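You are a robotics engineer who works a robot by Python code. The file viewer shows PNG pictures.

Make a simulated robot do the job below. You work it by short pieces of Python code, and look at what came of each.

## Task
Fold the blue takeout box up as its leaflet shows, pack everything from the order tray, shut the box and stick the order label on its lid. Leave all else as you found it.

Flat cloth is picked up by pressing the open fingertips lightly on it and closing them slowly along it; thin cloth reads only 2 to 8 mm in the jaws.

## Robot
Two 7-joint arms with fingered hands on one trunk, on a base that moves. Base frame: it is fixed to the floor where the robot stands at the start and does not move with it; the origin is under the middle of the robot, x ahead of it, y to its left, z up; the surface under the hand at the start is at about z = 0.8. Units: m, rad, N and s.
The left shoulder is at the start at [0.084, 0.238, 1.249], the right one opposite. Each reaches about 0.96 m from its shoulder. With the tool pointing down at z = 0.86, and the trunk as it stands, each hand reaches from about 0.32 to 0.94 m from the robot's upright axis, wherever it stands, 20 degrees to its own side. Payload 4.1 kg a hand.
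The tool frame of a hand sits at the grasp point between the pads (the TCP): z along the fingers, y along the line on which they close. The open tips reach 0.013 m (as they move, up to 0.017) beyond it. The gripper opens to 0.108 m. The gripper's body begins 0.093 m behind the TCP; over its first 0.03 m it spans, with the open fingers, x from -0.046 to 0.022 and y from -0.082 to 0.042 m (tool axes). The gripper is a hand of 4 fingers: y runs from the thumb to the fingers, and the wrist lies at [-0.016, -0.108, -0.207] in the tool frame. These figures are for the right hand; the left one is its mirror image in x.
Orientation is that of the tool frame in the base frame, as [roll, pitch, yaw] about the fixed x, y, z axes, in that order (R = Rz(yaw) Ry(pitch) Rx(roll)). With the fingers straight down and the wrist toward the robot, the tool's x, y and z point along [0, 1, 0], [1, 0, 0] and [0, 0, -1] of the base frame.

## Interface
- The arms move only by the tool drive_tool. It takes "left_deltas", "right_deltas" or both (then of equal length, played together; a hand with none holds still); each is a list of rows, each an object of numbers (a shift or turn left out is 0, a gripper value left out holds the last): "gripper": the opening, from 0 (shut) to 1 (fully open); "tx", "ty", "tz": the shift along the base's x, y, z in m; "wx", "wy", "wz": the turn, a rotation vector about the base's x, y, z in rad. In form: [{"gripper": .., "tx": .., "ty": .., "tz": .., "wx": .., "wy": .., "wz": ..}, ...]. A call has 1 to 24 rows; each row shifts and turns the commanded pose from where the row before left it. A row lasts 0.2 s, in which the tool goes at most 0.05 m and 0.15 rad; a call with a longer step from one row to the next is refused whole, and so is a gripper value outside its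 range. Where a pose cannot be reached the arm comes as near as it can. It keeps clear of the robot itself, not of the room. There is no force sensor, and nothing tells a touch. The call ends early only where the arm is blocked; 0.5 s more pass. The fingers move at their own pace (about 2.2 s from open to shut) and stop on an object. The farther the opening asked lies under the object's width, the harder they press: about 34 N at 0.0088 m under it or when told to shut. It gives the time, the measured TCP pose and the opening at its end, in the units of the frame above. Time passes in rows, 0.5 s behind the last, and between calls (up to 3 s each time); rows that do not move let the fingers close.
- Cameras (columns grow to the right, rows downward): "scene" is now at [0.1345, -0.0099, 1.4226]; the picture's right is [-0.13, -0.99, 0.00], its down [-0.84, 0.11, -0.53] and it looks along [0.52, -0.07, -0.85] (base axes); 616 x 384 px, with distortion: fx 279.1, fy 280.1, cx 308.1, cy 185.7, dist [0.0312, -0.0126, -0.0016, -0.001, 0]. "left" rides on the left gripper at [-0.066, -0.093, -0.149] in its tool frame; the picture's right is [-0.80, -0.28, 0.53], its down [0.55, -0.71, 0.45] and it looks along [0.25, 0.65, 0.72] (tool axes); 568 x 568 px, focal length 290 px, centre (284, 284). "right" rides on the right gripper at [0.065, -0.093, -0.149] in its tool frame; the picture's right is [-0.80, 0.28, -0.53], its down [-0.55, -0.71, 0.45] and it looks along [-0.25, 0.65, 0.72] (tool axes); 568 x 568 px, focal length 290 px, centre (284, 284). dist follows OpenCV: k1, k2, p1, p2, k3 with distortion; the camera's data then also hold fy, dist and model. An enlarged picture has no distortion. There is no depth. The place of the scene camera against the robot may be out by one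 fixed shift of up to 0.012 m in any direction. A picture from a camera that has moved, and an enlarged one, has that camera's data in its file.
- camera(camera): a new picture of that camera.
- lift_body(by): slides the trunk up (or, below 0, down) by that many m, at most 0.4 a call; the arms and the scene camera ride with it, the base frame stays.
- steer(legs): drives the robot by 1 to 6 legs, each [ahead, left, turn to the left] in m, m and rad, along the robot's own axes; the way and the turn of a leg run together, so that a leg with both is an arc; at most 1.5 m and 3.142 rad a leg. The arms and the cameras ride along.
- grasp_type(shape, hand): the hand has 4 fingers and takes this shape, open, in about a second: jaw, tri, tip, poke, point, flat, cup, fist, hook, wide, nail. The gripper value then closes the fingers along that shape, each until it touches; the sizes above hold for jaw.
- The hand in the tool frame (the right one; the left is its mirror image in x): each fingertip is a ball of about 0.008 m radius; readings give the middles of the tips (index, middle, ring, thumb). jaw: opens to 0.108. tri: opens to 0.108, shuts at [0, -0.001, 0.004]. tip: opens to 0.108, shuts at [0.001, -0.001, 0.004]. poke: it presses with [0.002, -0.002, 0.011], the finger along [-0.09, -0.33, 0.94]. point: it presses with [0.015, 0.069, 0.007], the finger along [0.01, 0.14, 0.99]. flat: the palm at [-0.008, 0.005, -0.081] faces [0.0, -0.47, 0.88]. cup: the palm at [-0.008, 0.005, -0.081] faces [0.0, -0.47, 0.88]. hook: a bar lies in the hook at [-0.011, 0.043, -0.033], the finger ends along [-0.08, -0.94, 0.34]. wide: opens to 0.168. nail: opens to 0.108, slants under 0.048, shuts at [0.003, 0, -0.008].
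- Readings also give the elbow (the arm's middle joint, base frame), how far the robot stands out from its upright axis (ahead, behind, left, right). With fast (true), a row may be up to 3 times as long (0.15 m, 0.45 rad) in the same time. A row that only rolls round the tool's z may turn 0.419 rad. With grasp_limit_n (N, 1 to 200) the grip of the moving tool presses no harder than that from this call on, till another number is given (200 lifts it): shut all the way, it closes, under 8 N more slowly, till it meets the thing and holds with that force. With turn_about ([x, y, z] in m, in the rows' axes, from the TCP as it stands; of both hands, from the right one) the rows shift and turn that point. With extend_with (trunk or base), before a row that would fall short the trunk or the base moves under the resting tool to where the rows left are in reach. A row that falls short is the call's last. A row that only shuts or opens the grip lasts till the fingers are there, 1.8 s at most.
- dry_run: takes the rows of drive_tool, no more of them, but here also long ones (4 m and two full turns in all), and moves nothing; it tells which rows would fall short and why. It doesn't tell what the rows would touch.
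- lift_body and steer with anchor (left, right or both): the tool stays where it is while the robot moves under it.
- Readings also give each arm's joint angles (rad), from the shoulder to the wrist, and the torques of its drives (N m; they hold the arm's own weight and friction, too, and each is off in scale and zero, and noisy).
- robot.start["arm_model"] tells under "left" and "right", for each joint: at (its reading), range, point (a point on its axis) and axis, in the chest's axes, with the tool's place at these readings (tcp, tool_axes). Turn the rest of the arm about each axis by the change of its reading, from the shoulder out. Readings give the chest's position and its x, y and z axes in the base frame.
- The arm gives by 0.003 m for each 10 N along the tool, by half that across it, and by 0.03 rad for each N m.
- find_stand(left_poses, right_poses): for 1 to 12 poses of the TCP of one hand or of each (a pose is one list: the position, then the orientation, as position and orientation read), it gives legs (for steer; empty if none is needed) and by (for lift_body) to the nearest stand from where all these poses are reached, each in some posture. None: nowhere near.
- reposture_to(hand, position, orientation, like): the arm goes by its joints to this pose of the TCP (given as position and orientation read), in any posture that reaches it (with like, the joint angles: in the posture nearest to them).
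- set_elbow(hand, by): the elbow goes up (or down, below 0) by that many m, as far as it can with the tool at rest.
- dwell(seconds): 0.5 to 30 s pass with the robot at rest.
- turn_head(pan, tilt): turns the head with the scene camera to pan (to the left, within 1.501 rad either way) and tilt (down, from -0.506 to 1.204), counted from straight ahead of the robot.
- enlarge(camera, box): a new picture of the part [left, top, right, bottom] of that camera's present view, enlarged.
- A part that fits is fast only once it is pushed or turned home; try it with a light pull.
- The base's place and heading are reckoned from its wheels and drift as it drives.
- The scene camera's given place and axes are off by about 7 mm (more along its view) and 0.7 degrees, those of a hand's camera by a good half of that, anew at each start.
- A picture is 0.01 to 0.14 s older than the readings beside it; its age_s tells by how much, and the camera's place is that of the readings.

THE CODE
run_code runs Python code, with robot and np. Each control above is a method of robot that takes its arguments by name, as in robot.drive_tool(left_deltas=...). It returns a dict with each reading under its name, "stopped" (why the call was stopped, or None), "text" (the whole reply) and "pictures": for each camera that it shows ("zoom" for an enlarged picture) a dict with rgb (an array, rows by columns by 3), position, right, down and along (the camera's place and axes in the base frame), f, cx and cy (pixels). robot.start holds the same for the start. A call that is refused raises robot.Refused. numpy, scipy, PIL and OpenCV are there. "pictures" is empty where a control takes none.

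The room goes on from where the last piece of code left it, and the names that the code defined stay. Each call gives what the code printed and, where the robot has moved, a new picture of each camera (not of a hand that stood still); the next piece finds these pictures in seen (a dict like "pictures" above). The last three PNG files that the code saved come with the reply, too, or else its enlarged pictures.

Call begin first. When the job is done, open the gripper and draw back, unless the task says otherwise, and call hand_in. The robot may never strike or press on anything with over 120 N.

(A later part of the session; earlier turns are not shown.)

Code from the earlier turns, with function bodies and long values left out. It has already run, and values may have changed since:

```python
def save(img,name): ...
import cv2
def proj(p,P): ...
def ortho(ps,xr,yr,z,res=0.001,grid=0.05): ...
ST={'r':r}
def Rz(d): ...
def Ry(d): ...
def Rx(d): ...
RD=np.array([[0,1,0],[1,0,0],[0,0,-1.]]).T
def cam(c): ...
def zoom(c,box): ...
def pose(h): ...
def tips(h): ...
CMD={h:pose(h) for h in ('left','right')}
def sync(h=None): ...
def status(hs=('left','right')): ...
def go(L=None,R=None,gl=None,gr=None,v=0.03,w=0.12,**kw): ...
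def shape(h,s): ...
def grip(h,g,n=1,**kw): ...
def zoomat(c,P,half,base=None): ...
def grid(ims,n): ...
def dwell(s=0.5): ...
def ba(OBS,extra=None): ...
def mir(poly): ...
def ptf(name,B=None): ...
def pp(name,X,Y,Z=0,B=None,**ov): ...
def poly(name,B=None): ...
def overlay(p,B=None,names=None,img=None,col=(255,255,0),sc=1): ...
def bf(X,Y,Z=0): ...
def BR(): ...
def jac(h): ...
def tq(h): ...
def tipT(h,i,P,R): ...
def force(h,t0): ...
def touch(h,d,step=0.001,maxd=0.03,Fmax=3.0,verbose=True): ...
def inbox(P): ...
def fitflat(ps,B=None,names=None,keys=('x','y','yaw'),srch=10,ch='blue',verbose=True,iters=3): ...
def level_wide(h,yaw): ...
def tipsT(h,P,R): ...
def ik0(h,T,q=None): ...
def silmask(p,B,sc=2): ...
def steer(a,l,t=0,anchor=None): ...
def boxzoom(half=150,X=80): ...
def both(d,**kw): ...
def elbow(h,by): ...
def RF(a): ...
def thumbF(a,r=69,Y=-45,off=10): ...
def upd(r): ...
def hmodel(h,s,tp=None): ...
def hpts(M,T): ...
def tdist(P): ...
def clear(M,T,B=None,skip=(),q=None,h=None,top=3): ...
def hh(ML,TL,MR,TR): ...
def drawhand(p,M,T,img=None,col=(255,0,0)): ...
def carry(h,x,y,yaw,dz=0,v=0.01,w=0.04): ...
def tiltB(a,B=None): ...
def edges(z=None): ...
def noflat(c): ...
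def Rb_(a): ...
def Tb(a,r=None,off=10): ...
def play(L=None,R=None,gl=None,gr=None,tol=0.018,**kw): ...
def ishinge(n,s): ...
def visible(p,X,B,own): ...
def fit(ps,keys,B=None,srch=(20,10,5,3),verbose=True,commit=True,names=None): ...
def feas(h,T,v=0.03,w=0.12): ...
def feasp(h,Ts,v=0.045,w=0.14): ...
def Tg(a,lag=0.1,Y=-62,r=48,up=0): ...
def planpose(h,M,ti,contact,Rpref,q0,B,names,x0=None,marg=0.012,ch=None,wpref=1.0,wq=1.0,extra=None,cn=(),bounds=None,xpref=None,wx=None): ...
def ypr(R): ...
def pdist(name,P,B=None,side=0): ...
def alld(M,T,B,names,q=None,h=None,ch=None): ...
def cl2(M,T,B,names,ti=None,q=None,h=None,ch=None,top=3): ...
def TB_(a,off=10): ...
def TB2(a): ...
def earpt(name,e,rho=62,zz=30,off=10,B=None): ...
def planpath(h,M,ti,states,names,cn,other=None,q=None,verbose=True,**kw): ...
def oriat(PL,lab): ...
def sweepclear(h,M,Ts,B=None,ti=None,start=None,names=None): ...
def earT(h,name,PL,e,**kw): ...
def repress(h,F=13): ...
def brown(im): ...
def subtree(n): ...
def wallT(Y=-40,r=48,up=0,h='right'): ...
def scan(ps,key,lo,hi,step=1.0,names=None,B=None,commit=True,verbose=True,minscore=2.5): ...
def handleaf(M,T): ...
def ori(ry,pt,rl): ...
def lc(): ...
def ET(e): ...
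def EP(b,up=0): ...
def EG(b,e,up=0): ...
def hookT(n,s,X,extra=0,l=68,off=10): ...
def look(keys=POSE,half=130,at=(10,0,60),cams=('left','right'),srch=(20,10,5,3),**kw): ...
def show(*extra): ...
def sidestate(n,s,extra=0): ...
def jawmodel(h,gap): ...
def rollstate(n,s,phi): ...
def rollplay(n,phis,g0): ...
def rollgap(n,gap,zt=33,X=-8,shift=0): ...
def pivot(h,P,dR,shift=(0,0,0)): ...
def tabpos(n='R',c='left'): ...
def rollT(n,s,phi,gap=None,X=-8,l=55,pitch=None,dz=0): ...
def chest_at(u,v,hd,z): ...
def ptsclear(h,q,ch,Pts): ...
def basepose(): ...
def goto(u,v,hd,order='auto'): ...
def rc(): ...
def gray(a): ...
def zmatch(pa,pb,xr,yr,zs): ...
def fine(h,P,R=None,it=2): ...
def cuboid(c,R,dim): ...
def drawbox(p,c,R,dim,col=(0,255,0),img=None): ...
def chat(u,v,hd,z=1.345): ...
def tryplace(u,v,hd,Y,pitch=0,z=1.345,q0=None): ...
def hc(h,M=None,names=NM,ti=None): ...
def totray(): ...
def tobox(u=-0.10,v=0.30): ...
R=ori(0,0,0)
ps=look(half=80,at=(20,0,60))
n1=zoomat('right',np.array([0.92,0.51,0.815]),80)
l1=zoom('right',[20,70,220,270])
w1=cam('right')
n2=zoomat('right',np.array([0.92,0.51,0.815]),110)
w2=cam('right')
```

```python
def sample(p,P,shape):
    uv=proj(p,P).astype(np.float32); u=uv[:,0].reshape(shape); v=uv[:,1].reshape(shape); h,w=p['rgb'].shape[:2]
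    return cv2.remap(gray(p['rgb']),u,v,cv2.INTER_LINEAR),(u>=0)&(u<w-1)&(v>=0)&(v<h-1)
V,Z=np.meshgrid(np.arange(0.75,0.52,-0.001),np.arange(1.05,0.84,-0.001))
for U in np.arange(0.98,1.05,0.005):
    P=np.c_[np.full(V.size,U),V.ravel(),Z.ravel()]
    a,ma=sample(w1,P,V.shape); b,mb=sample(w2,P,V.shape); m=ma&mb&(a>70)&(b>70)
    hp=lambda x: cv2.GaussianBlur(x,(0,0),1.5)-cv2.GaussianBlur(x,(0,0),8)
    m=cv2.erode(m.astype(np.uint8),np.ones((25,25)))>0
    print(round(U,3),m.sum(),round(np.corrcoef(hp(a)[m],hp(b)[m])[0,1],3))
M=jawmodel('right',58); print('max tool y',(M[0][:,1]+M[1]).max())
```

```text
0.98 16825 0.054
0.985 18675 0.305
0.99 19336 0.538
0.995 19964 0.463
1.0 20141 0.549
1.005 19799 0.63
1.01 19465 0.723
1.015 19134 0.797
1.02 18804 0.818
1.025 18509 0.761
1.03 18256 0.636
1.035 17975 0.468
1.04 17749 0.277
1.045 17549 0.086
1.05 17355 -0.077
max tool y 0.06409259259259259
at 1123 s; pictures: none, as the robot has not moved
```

```python
R=Rz(4)@RD
grip('right',0.56,1); dwell(); ft=np.array(ST['r']['right_fingertips']); print(ft)
T=tipT('right',0,[0.9575,0.536,0.845],R); print(T[0])
go(R=(T[0]+[-0.01,0,0.02],R)); go(R=T); print(fine('right',T[0])); rc()
go(R=CMD['right'][0]+[0,0,-0.02],v=0.008); print(np.round(tips('right'),4))
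z=zoomat('right',np.array([0.94,0.52,0.815]),100); save(z['rgb'],'z0.png')
print(touch('right',[0,0,-1],step=0.0012,maxd=0.014,Fmax=2.5)); print(np.round(tips('right'),4))
z=zoomat('right',np.array([0.94,0.52,0.815]),100); save(z['rgb'],'z.png')
```

```text
[[ 0.0093  0.038   0.0045]
 [-0.0088  0.0374  0.0032]
 [-0.0278  0.0389  0.0009]
 [-0.0038 -0.0385  0.0028]]
[0.9202 0.5241 0.8495]
[-1.4 -0.1 -1.7]
leaf 0.122 lid 0.138
[[0.9571 0.5363 0.8235]
 [0.9578 0.5182 0.8248]
 [0.9596 0.4995 0.8271]
 [0.8817 0.5178 0.8252]]
0 e [1.  0.2 0.3] F [ 5.2  3.5 -5.1] tipz [822.6 823.9 826.2 824.3]
1 e [-0.4 -0.2  0.7] F [ 3.4  2.5 -2.7] tipz [821.8 823.1 825.4 823.5]
True
[[0.9568 0.536  0.8218]
 [0.9574 0.5179 0.8231]
 [0.9592 0.4992 0.8254]
 [0.8814 0.5176 0.8235]]
at 1130 s; pictures: scene, right, z0.png, z.png
```

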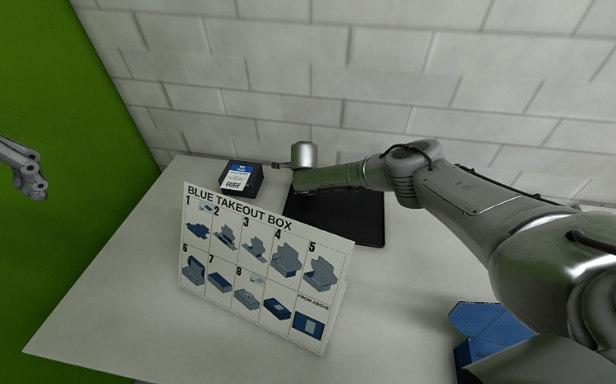

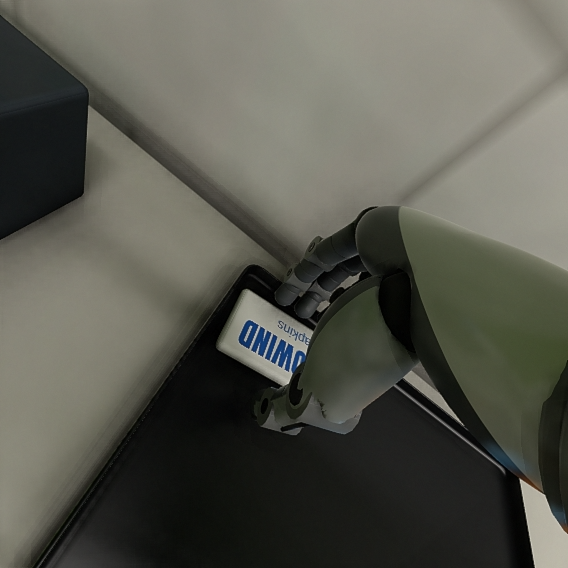

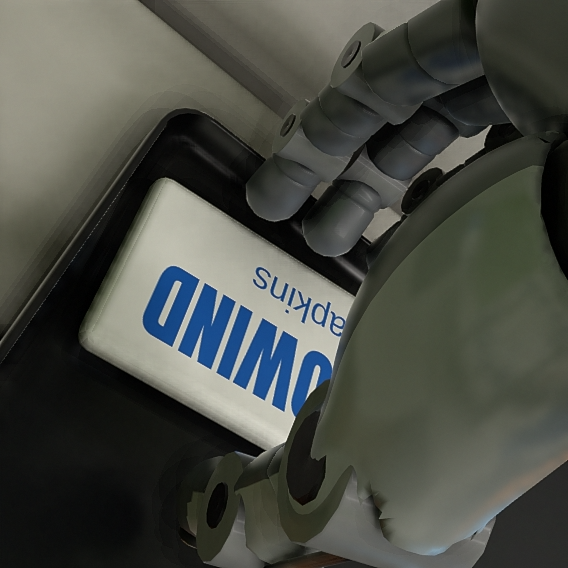

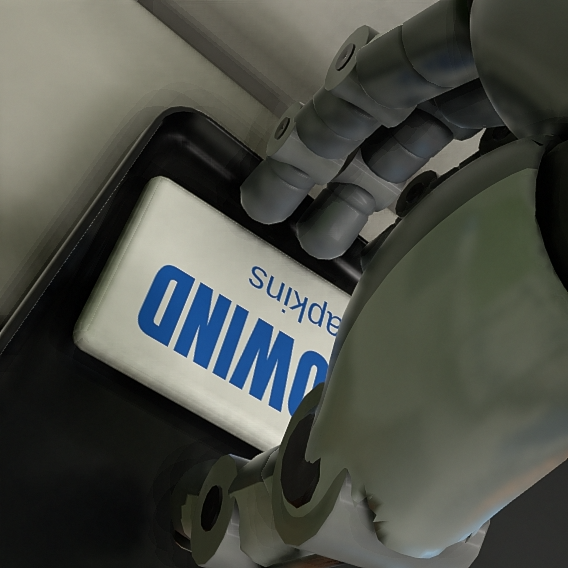

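```python
for i in range(4):
    go(R=CMD['right'][0]+[0,0,-0.0012]); print(np.round((pose('right')[0]-CMD['right'][0])*1000,1),np.round(tips('right')[:,[0,2]].ravel()*1000,1))
for i in range(5):
    go(R=CMD['right'][0]+[-0.002,0,-0.0005]); print(np.round((pose('right')[0]-CMD['right'][0])*1000,1),np.round(tips('right')[:,[0,2]].ravel()*1000,1))
dwell(); z=zoomat('right',np.array([0.93,0.52,0.815]),110); save(z['rgb'],'z.png')
```

```text
[-0.9  0.6 -1.2] [957.1 819.1 957.7 820.4 959.5 822.7 881.6 820.8]
[-0.6 -0.2 -0.6] [957.4 818.5 958.1 819.8 959.9 822.1 882.  820.2]
[ 0.1  0.4 -0.7] [958.  817.2 958.7 818.5 960.5 820.8 882.6 818.9]
[0.7 0.3 0.8] [958.7 817.5 959.4 818.8 961.2 821.1 883.3 819.2]
[-0.2  2.  -1.1] [955.8 815.1 956.5 816.4 958.2 818.7 880.4 816.8]
[-0.7  0.4  0.5] [953.2 816.2 953.9 817.5 955.7 819.8 877.8 817.9]
[-1.4 -0.   0.4] [950.5 815.6 951.2 816.9 953.  819.2 875.1 817.3]
[-1.4  0.7 -0.6] [948.5 814.1 949.2 815.5 951.  817.7 873.1 815.8]
[-0.6 -0.7 -1.2] [947.4 813.  948.  814.4 949.8 816.7 872.  814.7]
at 1135 s; pictures: scene, right, z.png
```

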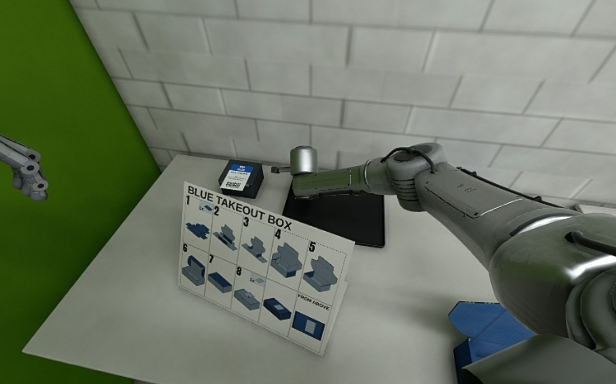

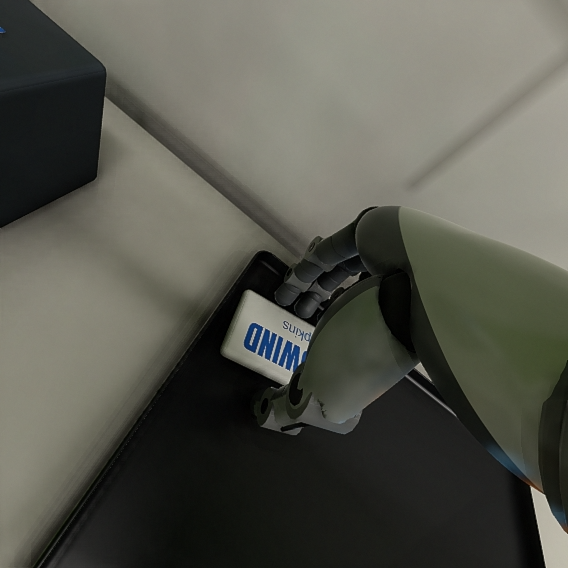

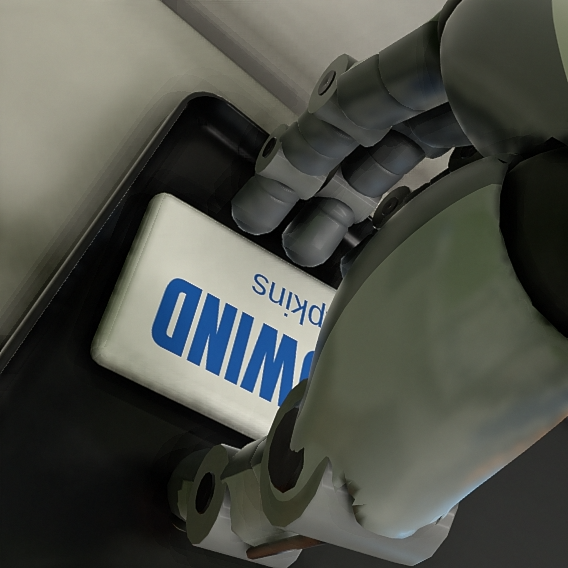

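```python
go(R=CMD['right'][0]+[-0.018,0,0.0005],v=0.003)
go(R=CMD['right'][0]+[0.003,0,0.0],v=0.003)
go(R=CMD['right'][0]+[0,0,0.03],v=0.01); go(R=CMD['right'][0]+[0,-0.06,0.05],v=0.02); dwell()
w3=cam('right'); save(ortho([w3],(0.84,1.0),(0.42,0.60),0.814,res=0.0003,grid=0.02),'o.png')
```

```text
at 1140 s; pictures: scene, right, o.png
```

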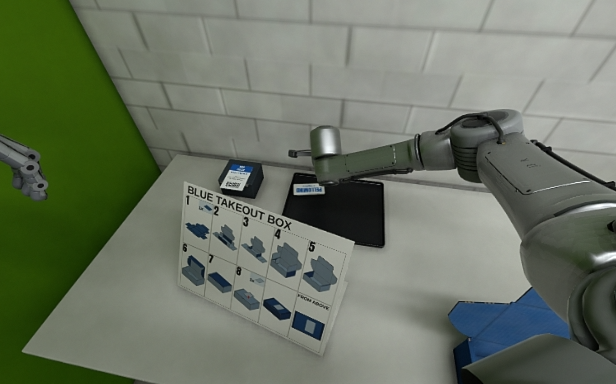

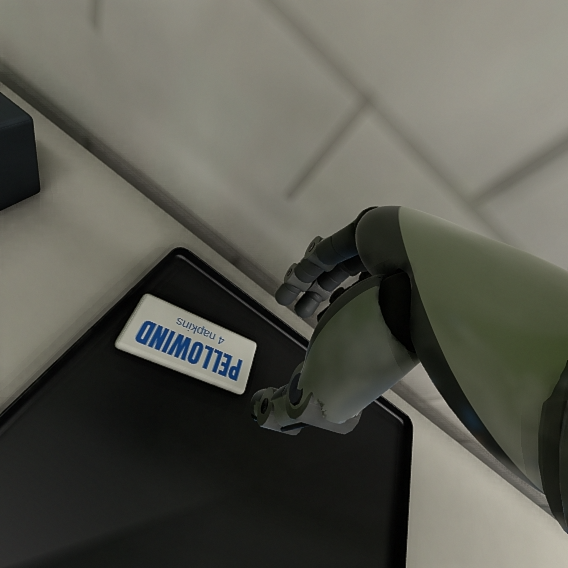

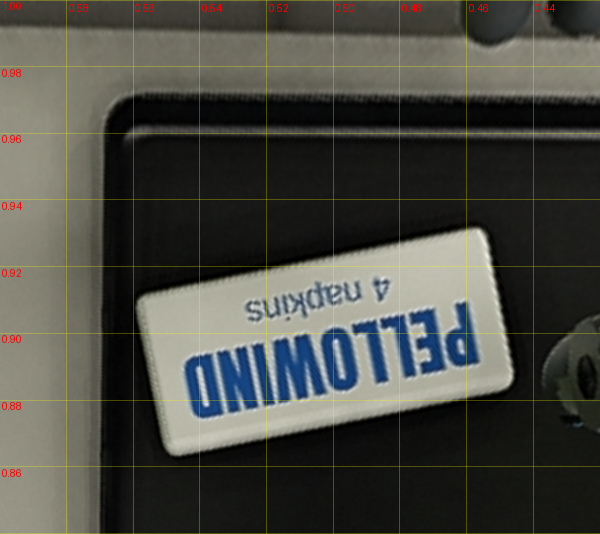

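```python
R=Rz(11.8)@Ry(0.7)@RD
P=np.array([0.899,0.506,0.845])
go(R=(P,R),gr=0.55); print(fine('right',P)); rc()
go(R=CMD['right'][0]+[0,0,-0.024],v=0.008)
for i in range(6):
    go(R=CMD['right'][0]+[0,0,-0.001]); e=pose('right')[0]-CMD['right'][0]; print(np.round(e*1000,1),np.round(tips('right')[:,2]*1000,1))
    if tips('right')[:,2].min()<0.8128: break
z=zoomat('right',pose('right')[0],130); save(z['rgb'],'z0.png')
r=grip('right',0.0,2,grasp_limit_n=8); G0=pose('right'); print(G0[0],ST['r']['right_finger_gap'],np.round(tips('right')[:,2]*1000,1))
go(R=CMD['right'][0]+[0,0,0.02],v=0.005); dwell(1); status()
T=pose('right'); pr=zoomat('right',T[0],150); save(drawbox(pr,T[0]+T[1]@np.array([-0.003,-0.001,0.008]),T[1],(0.107,0.046,0.012)),'z.png')
```

```text
[ 0.4 -0.2 -0.4]
leaf 0.137 lid 0.124
[-0.4  1.5 -0.1] [814.3 815.  817.8 816.8]
[-0.4  0.4 -0.2] [813.2 813.9 816.7 815.7]
[-0.4  0.8 -0.5] [811.9 812.6 815.4 814.4]
[0.8998 0.5062 0.8169] 0.0463 [812.7 812.9 816.8 814.5]
left p [0.3918 0.7953 1.2703] err [-1.4  1.3 -0.2] rot [-0.  -0.1  0. ] gap 0.0445 elb [-0.01  0.83  1.65] q [-0.08, 2.484, 0.213, 2.435, 2.354, -0.323, -0.072]
right p [0.8999 0.5063 0.8369] err [-0.3  0.8 -0.4] rot [ 0.  -0.  -0.1] gap 0.0368 elb [0.63 0.21 1.2 ] q [1.035, 0.621, -1.595, 1.147, 0.581, -0.805, 1.597]
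at 1148 s; pictures: scene, right, z0.png, z.png
```

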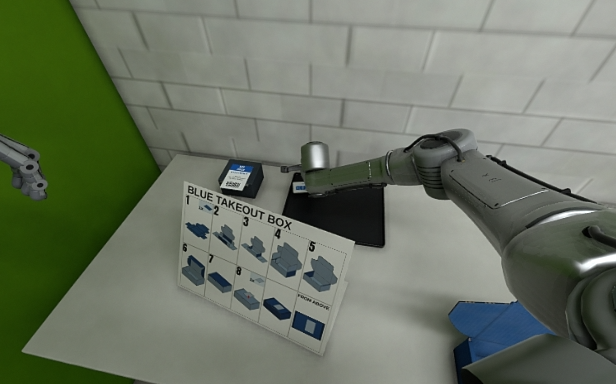

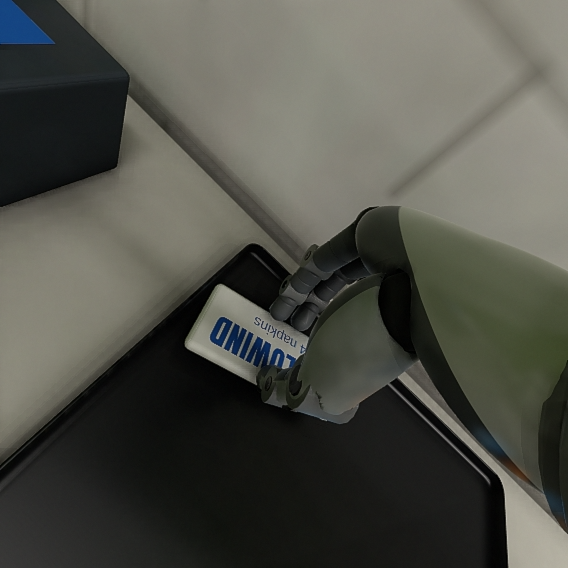

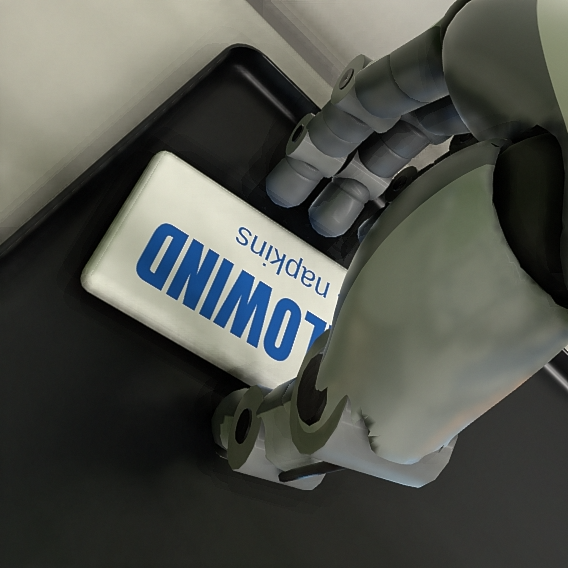

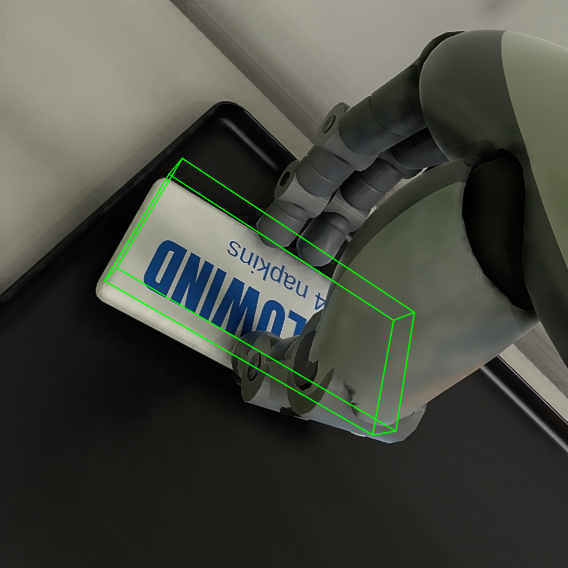

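```python
z=zoom('left',[300,150,390,240]); save(z['rgb'],'zl.png')
grip('right',0.55,2); go(R=CMD['right'][0]+[0,-0.06,0.06],v=0.02); dwell()
w3=cam('right'); save(ortho([w3],(0.84,1.0),(0.42,0.60),0.814,res=0.0003,grid=0.02),'o.png')
z=zoomat('right',np.array([0.9,0.5,0.81]),90); save(z['rgb'],'z.png')
```

```text
at 1151 s; pictures: scene, right, zl.png, o.png, z.png
```

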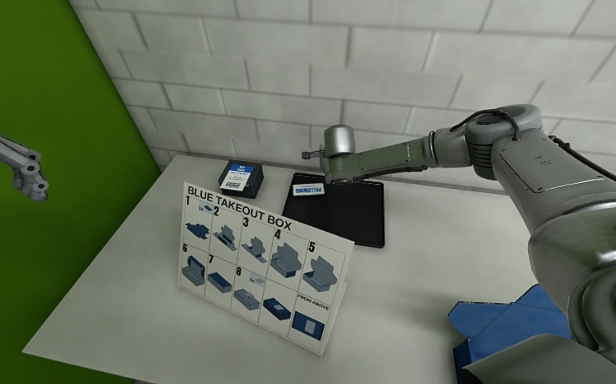

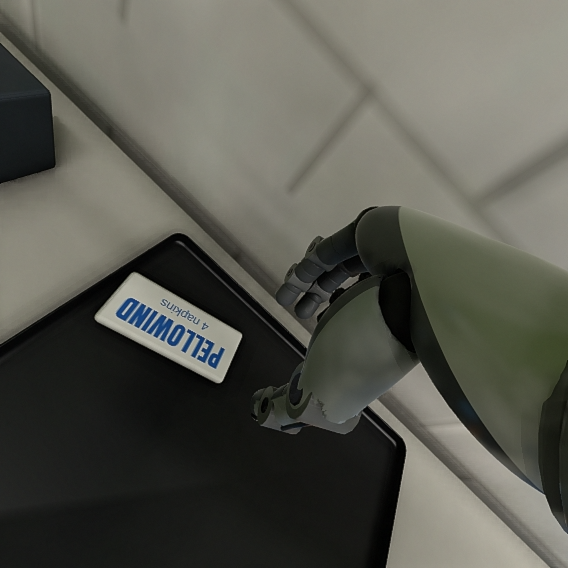

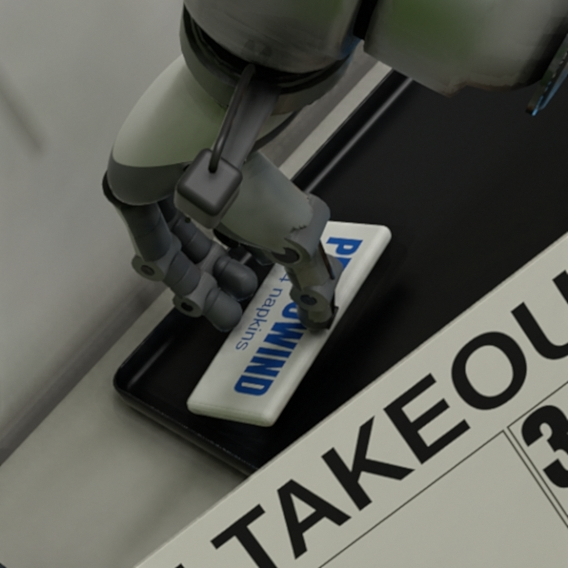

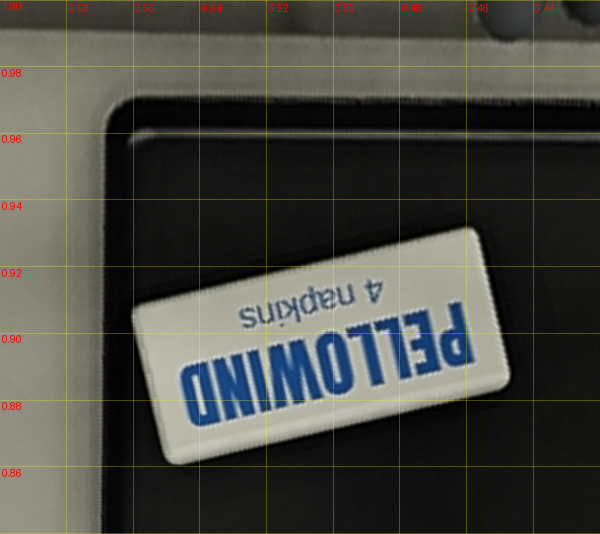

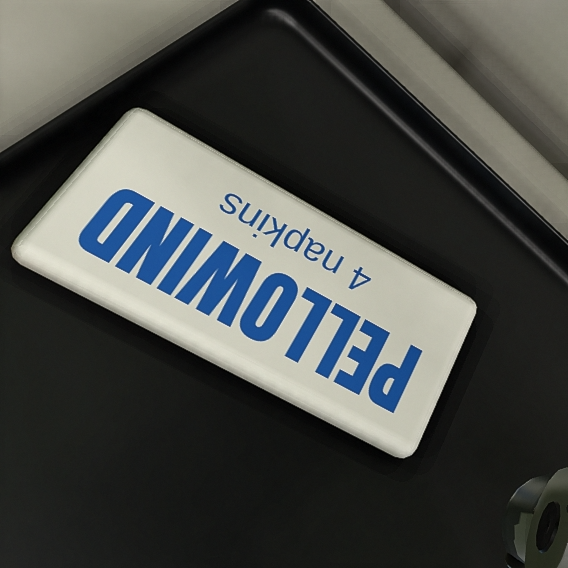

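```python
R=Rz(13.3)@Ry(1.6)@RD
P=np.array([0.8975,0.507,0.84])
go(R=(P,R),gr=0.52); print(fine('right',P)); rc()
go(R=CMD['right'][0]+[0,0,-0.020],v=0.008)
for i in range(8):
    go(R=CMD['right'][0]+[0,0,-0.001]); e=pose('right')[0]-CMD['right'][0]; print(np.round(e*1000,1),np.round(tips('right')[:,2]*1000,1))
    if e[2]>0.0012 and tips('right')[:,2].min()<0.8135: break
for i in range(3):
    r=grip('right',0.0,2,grasp_limit_n=10); print(ST['r']['right_finger_gap'],np.round(tips('right')*1000,1).tolist())
z=zoomat('right',pose('right')[0],100); save(z['rgb'],'z0.png')
z=zoom('left',[310,165,380,235]); save(z['rgb'],'zl.png')
```

```text
[ 0.9  0.1 -1.1]
leaf 0.137 lid 0.126
[-0.8 -0.3  0.1] [813.6 813.9 818.  817. ]
[0.6 0.3 0.1] [812.6 812.9 817.  816. ]
[-0.9 -0.2  0.7] [812.3 812.6 816.7 815.5]
[-1.  -0.2  1.5] [812.2 812.5 816.6 815.3]
0.0459 [[924.7, 522.8, 812.1], [930.1, 504.1, 812.9], [931.8, 486.3, 816.4], [868.2, 497.4, 815.2]]
0.0439 [[924.7, 522.7, 812.3], [930.1, 504.0, 813.0], [931.8, 486.2, 816.6], [868.2, 497.3, 815.5]]
0.0444 [[924.7, 522.7, 812.3], [930.1, 504.0, 813.0], [931.8, 486.2, 816.6], [868.2, 497.3, 815.5]]
at 1159 s; pictures: scene, right, z0.png, zl.png
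```

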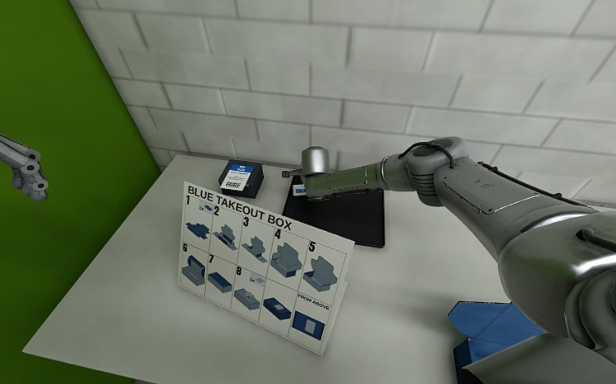

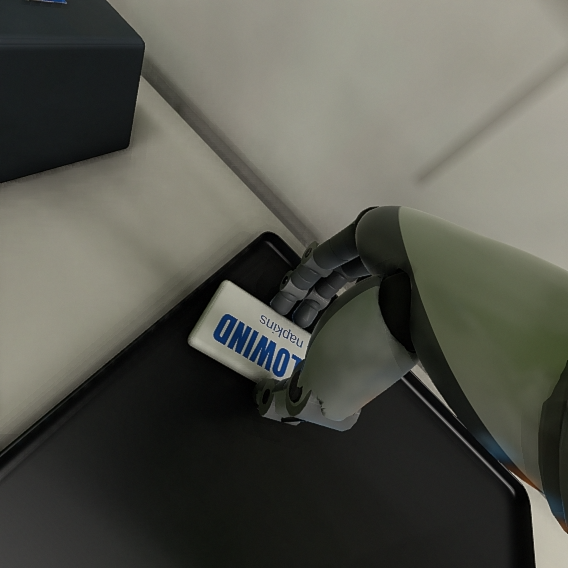

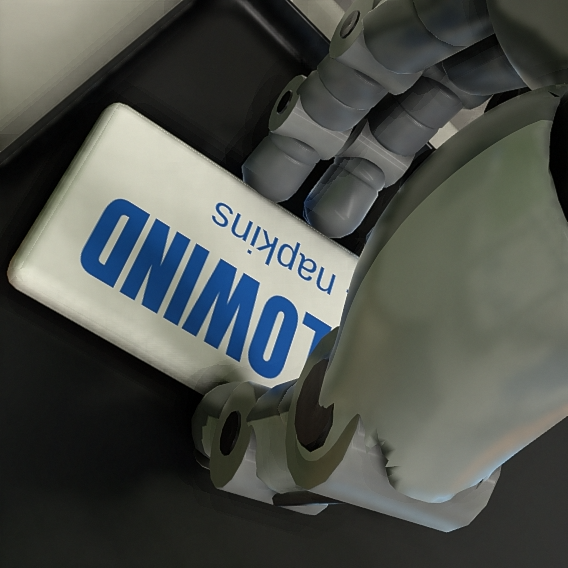

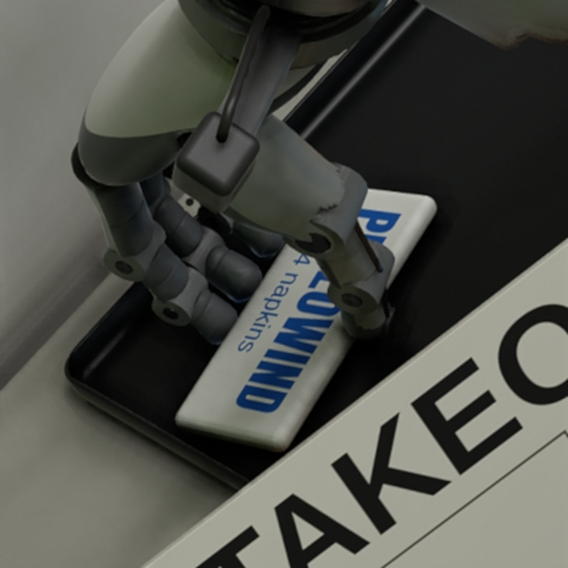

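```python
grip('right',0.52,2)
R=Rz(13.3)@Ry(-1.6)@RD
go(R=(CMD['right'][0]+[0,0,0.004],R),v=0.005); print(np.round(tips('right')[:,2]*1000,1))
for i in range(8):
    go(R=CMD['right'][0]+[0,0,-0.001]); e=pose('right')[0]-CMD['right'][0]; print(np.round(e*1000,1),np.round(tips('right')[:,2]*1000,1))
    if e[2]>0.0012 and tips('right')[:,2].min()<0.8128: break
for i in range(2):
    r=grip('right',0.0,2,grasp_limit_n=10); print(ST['r']['right_finger_gap'],np.round(tips('right')*1000,1).tolist())
for i in range(5):
    go(R=CMD['right'][0]+[0,0,0.003]); print(ST['r']['right_finger_gap'],np.round(tips('right')[:,2]*1000,1))
dwell(1)
T=pose('right'); pr=zoomat('right',T[0],150); save(drawbox(pr,T[0]+T[1]@np.array([-0.003,-0.001,0.008]),T[1],(0.107,0.046,0.012)),'z.png')
z=zoom('left',[310,160,380,230]); save(z['rgb'],'zl.png')
```

```text
[815.8 816.5 820.7 815.9]
[ 0.  -0.  -1.4] [812.8 814.8 818.7 813.6]
[-1.7  1.  -0.8] [812.4 814.4 818.3 813.2]
[-1.6  1.   0.1] [812.3 814.3 818.2 813.1]
[-1.9  0.9  0.9] [812.1 814.  817.9 812.1]
[-1.8  0.9  1.7] [811.8 813.7 817.6 812.3]
0.0455 [[921.6, 524.2, 814.4], [926.9, 505.9, 813.7], [928.5, 486.9, 818.3], [864.0, 497.7, 813.9]]
0.0434 [[921.8, 524.2, 814.8], [925.9, 506.3, 814.1], [928.7, 487.0, 818.6], [864.2, 497.8, 814.1]]
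0.0426 [815.7 814.6 819.5 814.7]
0.0427 [817.4 817.4 820.8 816.2]
0.0426 [820.4 820.6 823.1 819. ]
0.0427 [824.  825.1 827.7 823.7]
0.0434 [826.8 827.6 830.5 826.5]
at 1170 s; pictures: scene, right, z.png, zl.png
```

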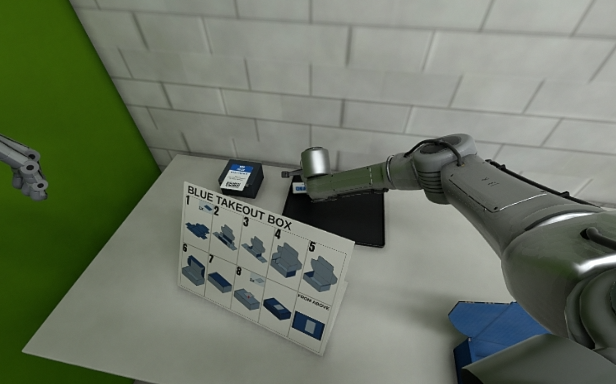

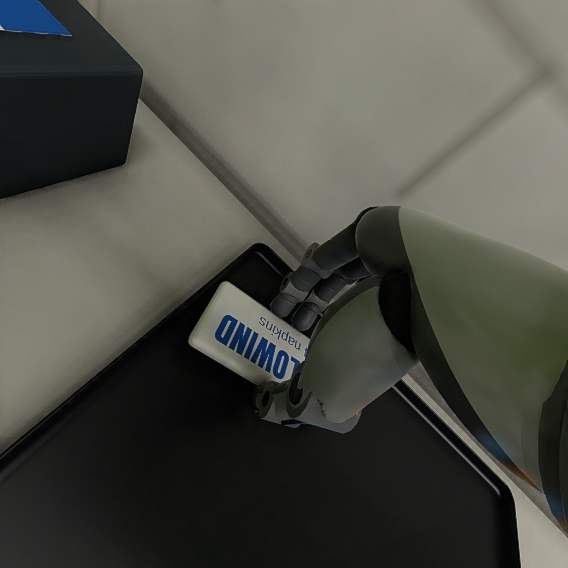

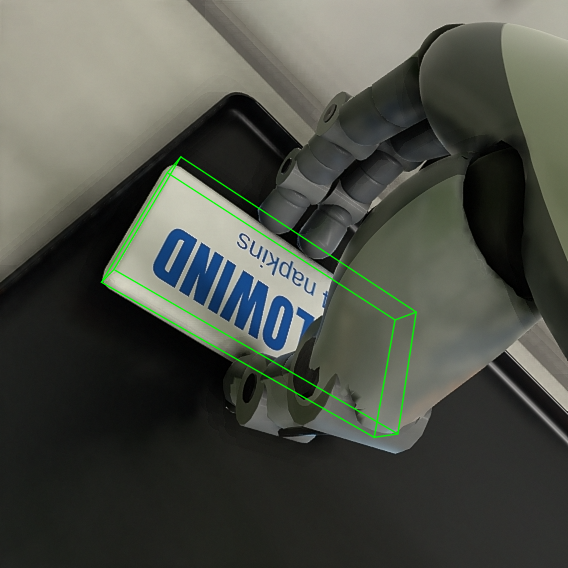

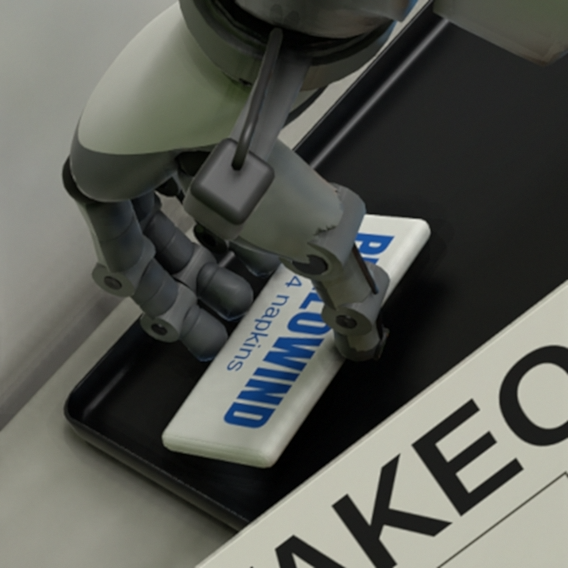

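```python
def nz(): return zoom('right',[190,270,310,390])['rgb'].astype(float).mean(2)[170:480,60:400]
a=nz()
for k in range(3):
    go(R=CMD['right'][0]+[-0.03,-0.04,0.004],v=0.03); go(R=CMD['right'][0]+[0.02,0.02,0.0],v=0.03); dwell(3)
    b=nz(); print(cv2.phaseCorrelate(a,b),ST['r']['right_finger_gap'],np.round(ST['r']['right_fingertips'],4).tolist())
```

```text
((0.06915295844498814, -98.28719689429005), 0.107021737156198) 0.0 [[0.009, 0.0052, 0.0049], [-0.0098, 0.0029, 0.004], [-0.0277, 0.0041, -0.0007], [0.0023, -0.005, 0.0028]]
((0.33803955594805757, -0.036232591855508645), 0.03773195693522586) 0.0 [[0.009, 0.0052, 0.0049], [-0.0098, 0.0029, 0.004], [-0.0277, 0.0041, -0.0007], [0.0023, -0.005, 0.0028]]
((-0.4229197509967264, 0.5969525020698825), 0.055380449828964035) 0.0 [[0.009, 0.0052, 0.0049], [-0.0098, 0.0029, 0.004], [-0.0277, 0.0041, -0.0007], [0.0023, -0.005, 0.0028]]
at 1186 s; pictures: scene, right, 2275_zoom.png, 2281_zoom.png, 2287_zoom.png
```

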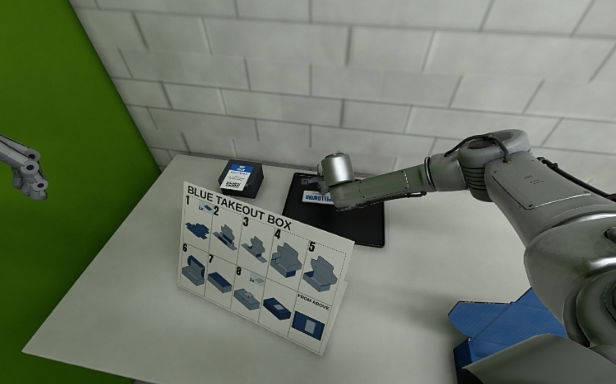

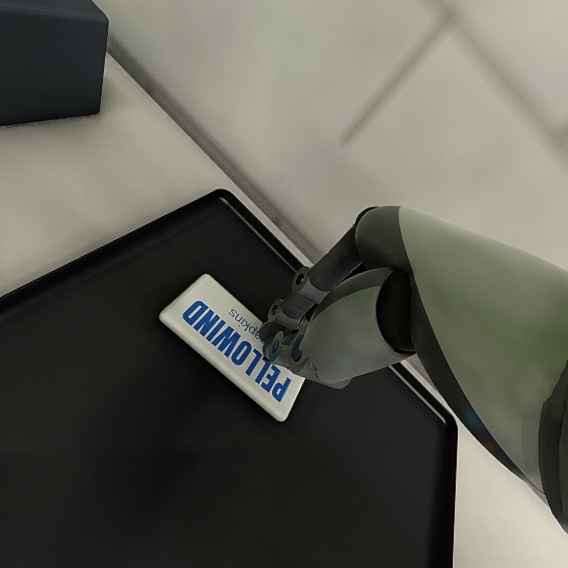

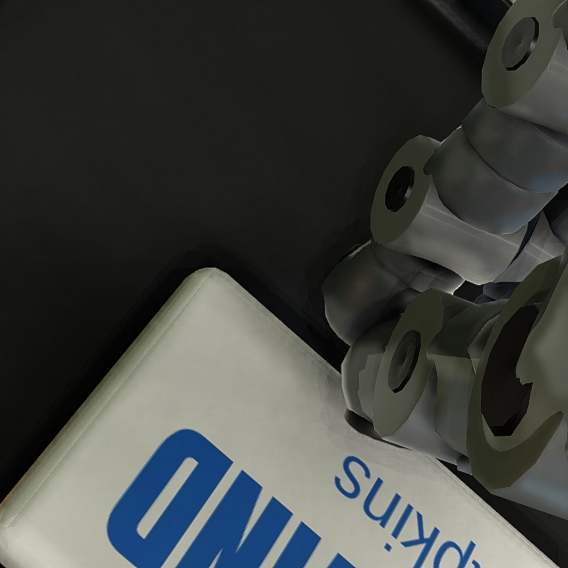

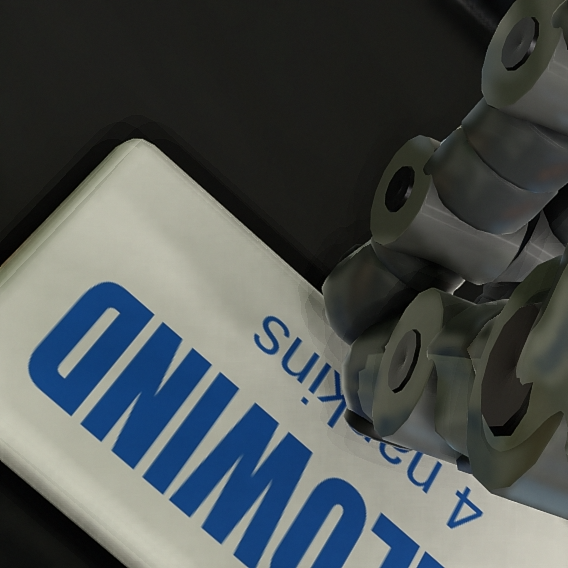

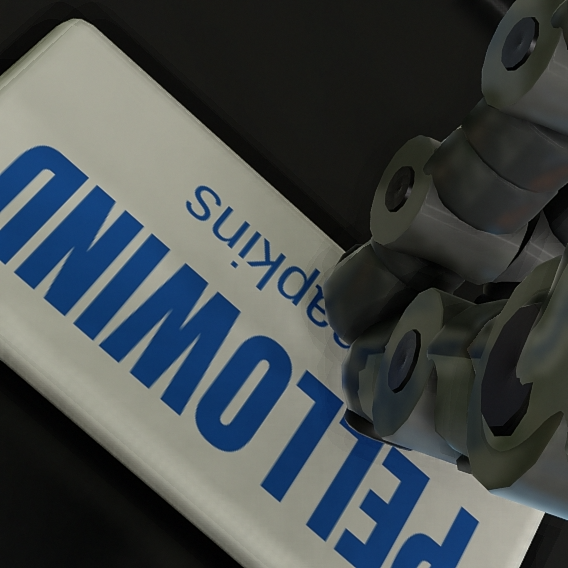

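```python
go(R=(np.array([0.85,0.41,0.90]),Rz(5)@RD)); rc()
shape('right','nail')
for g in (0.55,0.48,0.44,0.42,0.40,0.36):
    grip('right',g,2); dwell(); print(g,ST['r']['right_finger_gap'],np.round(np.array(ST['r']['right_fingertips'])*1000,1).tolist())
    if g==0.42: z=zoom('right',[230,220,390,440]); save(z['rgb'],'z.png')
grip('right',0.52,2); dwell()
w3=cam('right'); save(ortho([w3],(0.80,0.96),(0.38,0.58),0.812,res=0.0003,grid=0.02),'o.png')
```

```text
leaf 0.151 lid 0.113
0.55 0.059 [[-0.4, 36.6, -2.6], [-9.4, -3.7, -51.3], [-27.2, -6.6, -59.8], [-2.6, -37.2, -3.6]]
0.48 0.0519 [[0.4, 34.0, -6.1], [-9.8, -4.3, -50.5], [-26.5, -7.7, -59.2], [-1.6, -34.1, -7.2]]
0.44 0.0472 [[0.0, 30.4, -8.0], [-9.8, -4.3, -50.5], [-27.0, -8.0, -59.2], [-1.3, -32.6, -8.0]]
0.42 0.0466 [[0.2, 29.1, -7.6], [-9.8, -4.3, -50.5], [-27.0, -8.0, -59.2], [-1.7, -30.7, -8.3]]
0.4 0.0432 [[1.3, 29.2, -8.5], [-9.8, -4.3, -50.5], [-27.0, -8.0, -59.2], [-2.0, -30.2, -9.2]]
0.36 0.0377 [[1.0, 26.3, -6.8], [-10.0, -4.0, -51.1], [-26.8, -7.1, -59.8], [-0.4, -26.8, -8.9]]
at 1201 s; pictures: scene, right, z.png, o.png
```

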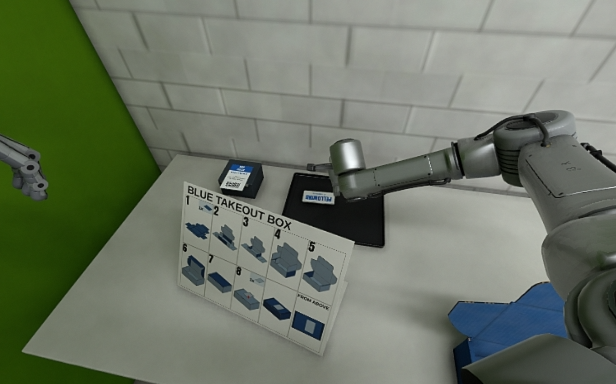

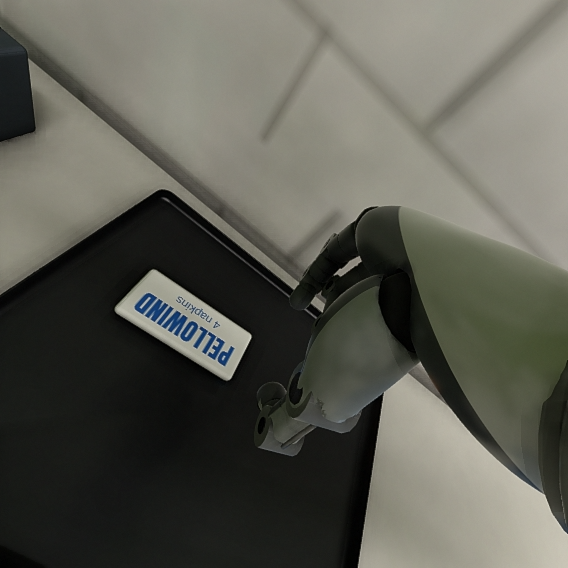

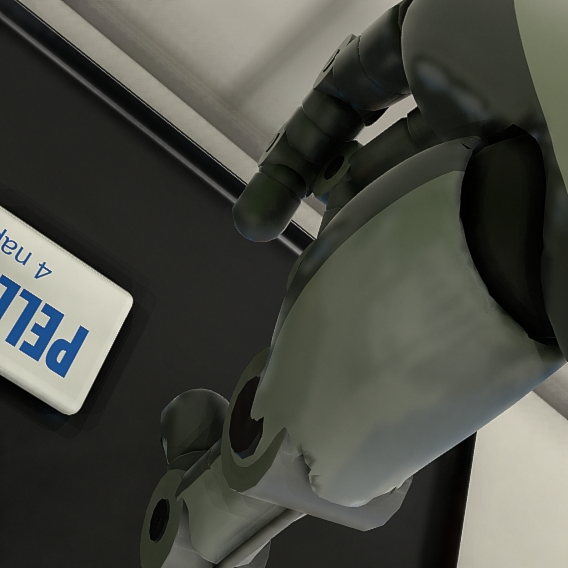

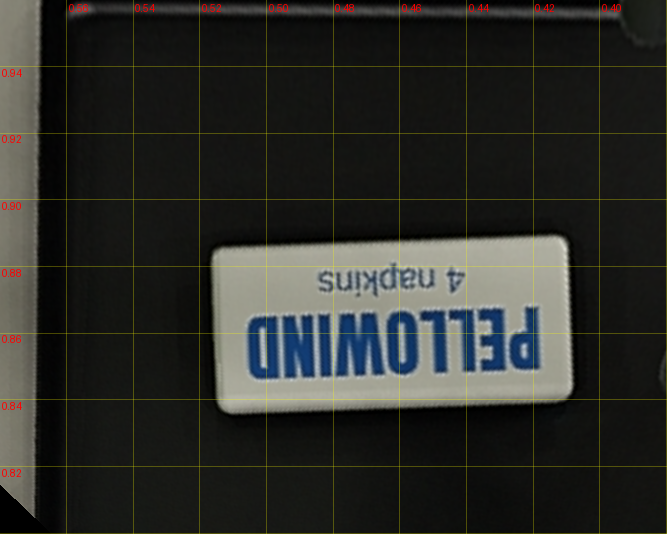

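```python
grip('right',0.49,1); dwell(); ft=np.array(ST['r']['right_fingertips']); print(ft[[0,3]])
R=Rz(2)@Ry(-0.5)@RD
P=np.array([0.8645,0.463,0.83])
go(R=(P+[0,0,0.02],R)); go(R=P); print(fine('right',P)); rc()
go(R=CMD['right'][0]+[0,0,-0.010],v=0.005); print(fine('right',P+[0,0,-0.011]))
z=zoomat('right',pose('right')[0],110); save(z['rgb'],'z0.png')
go(R=CMD['right'][0]+[0,0,-0.009],v=0.004)
for i in range(10):
    go(R=CMD['right'][0]+[0,0,-0.001]); e=pose('right')[0]-CMD['right'][0]; print(np.round(e*1000,1),np.round(tips('right')[[0,3]]*1000,1).tolist())
    if e[2]>0.0018: break
z=zoomat('right',pose('right')[0],110); save(z['rgb'],'z.png')
```

```text
[[ 0.0001  0.0325 -0.0053]
 [-0.0012 -0.0342 -0.0061]]
[ 0.4 -0.8  0.1]
leaf 0.122 lid 0.101
[ 0.9 -0.3 -1.6]
[-0.2  0.3  0.1] [[900.4, 464.7, 814.6], [831.3, 460.2, 814.9]]
[ 0.3  0.1 -0.2] [[900.9, 464.5, 813.3], [831.8, 460.0, 813.6]]
[0.2 0.2 0.7] [[900.8, 464.6, 813.2], [832.4, 460.1, 813.8]]
[0.2 0.4 1.5] [[900.8, 464.8, 813.0], [830.8, 460.1, 814.1]]
[-0.2 -0.7  3.1] [[900.3, 463.8, 813.7], [832.4, 459.6, 814.9]]
at 1210 s; pictures: scene, right, z0.png, z.png
```

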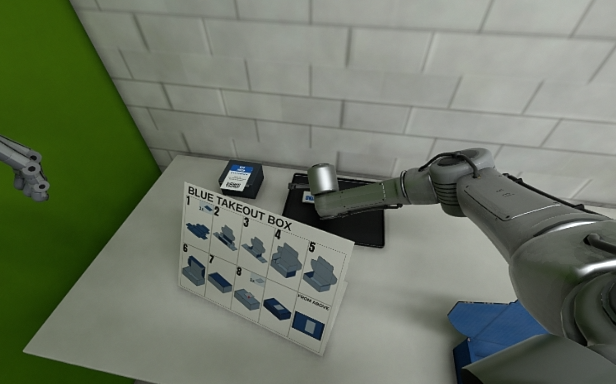

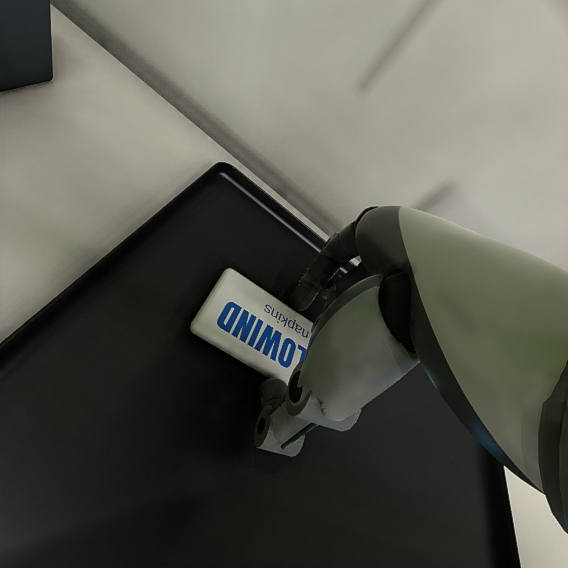

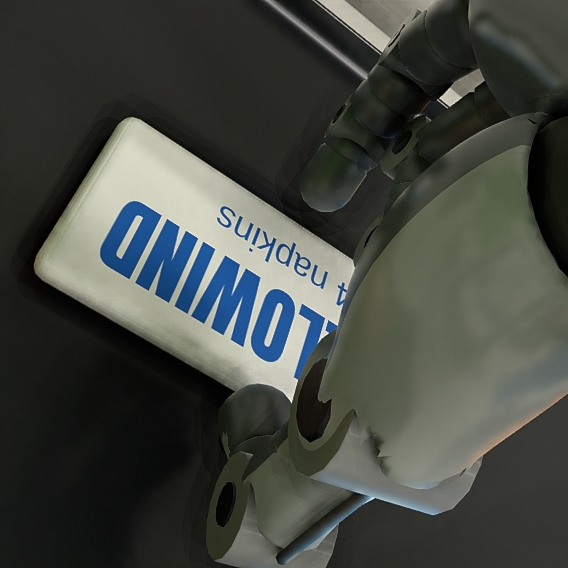

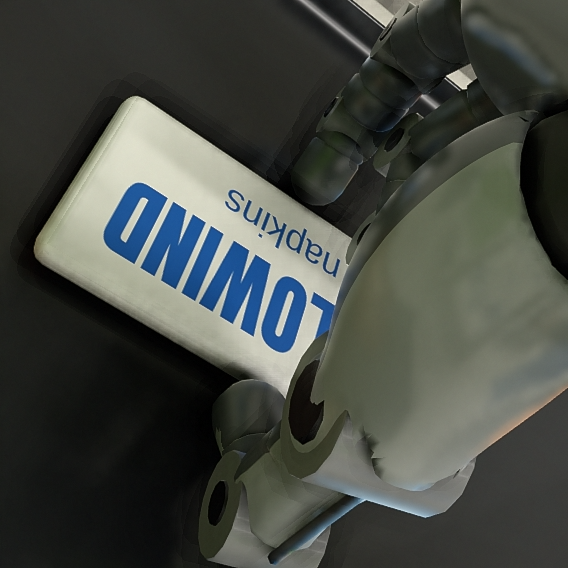

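```python
for i in range(3):
    r=grip('right',0.0,1,grasp_limit_n=5); print(ST['r']['right_finger_gap'],np.round(tips('right')[[0,3]]*1000,1).tolist())
z=zoomat('right',pose('right')[0],110); save(z['rgb'],'z0.png')
for i in range(3):
    go(R=CMD['right'][0]+[0,0,0.004]); print(ST['r']['right_finger_gap'],np.round(tips('right')[[0,3]]*1000,1).tolist())
dwell(1)
z=zoomat('right',pose('right')[0],110); save(z['rgb'],'z.png')
z=zoomat('left',pose('right')[0],30); save(z['rgb'],'zl.png')
```

```text
0.0494 [[896.1, 463.4, 814.2], [833.5, 458.7, 815.0]]
0.0472 [[895.9, 463.6, 815.7], [833.1, 458.7, 815.2]]
0.0476 [[895.9, 463.6, 815.6], [833.1, 458.7, 815.1]]
0.0471 [[896.6, 464.3, 817.0], [833.8, 459.4, 816.3]]
0.0474 [[896.4, 462.3, 821.2], [833.7, 457.4, 820.5]]
0.0471 [[895.4, 463.1, 825.4], [832.5, 459.4, 825.5]]
at 1214 s; pictures: scene, right, z0.png, z.png, zl.png
```

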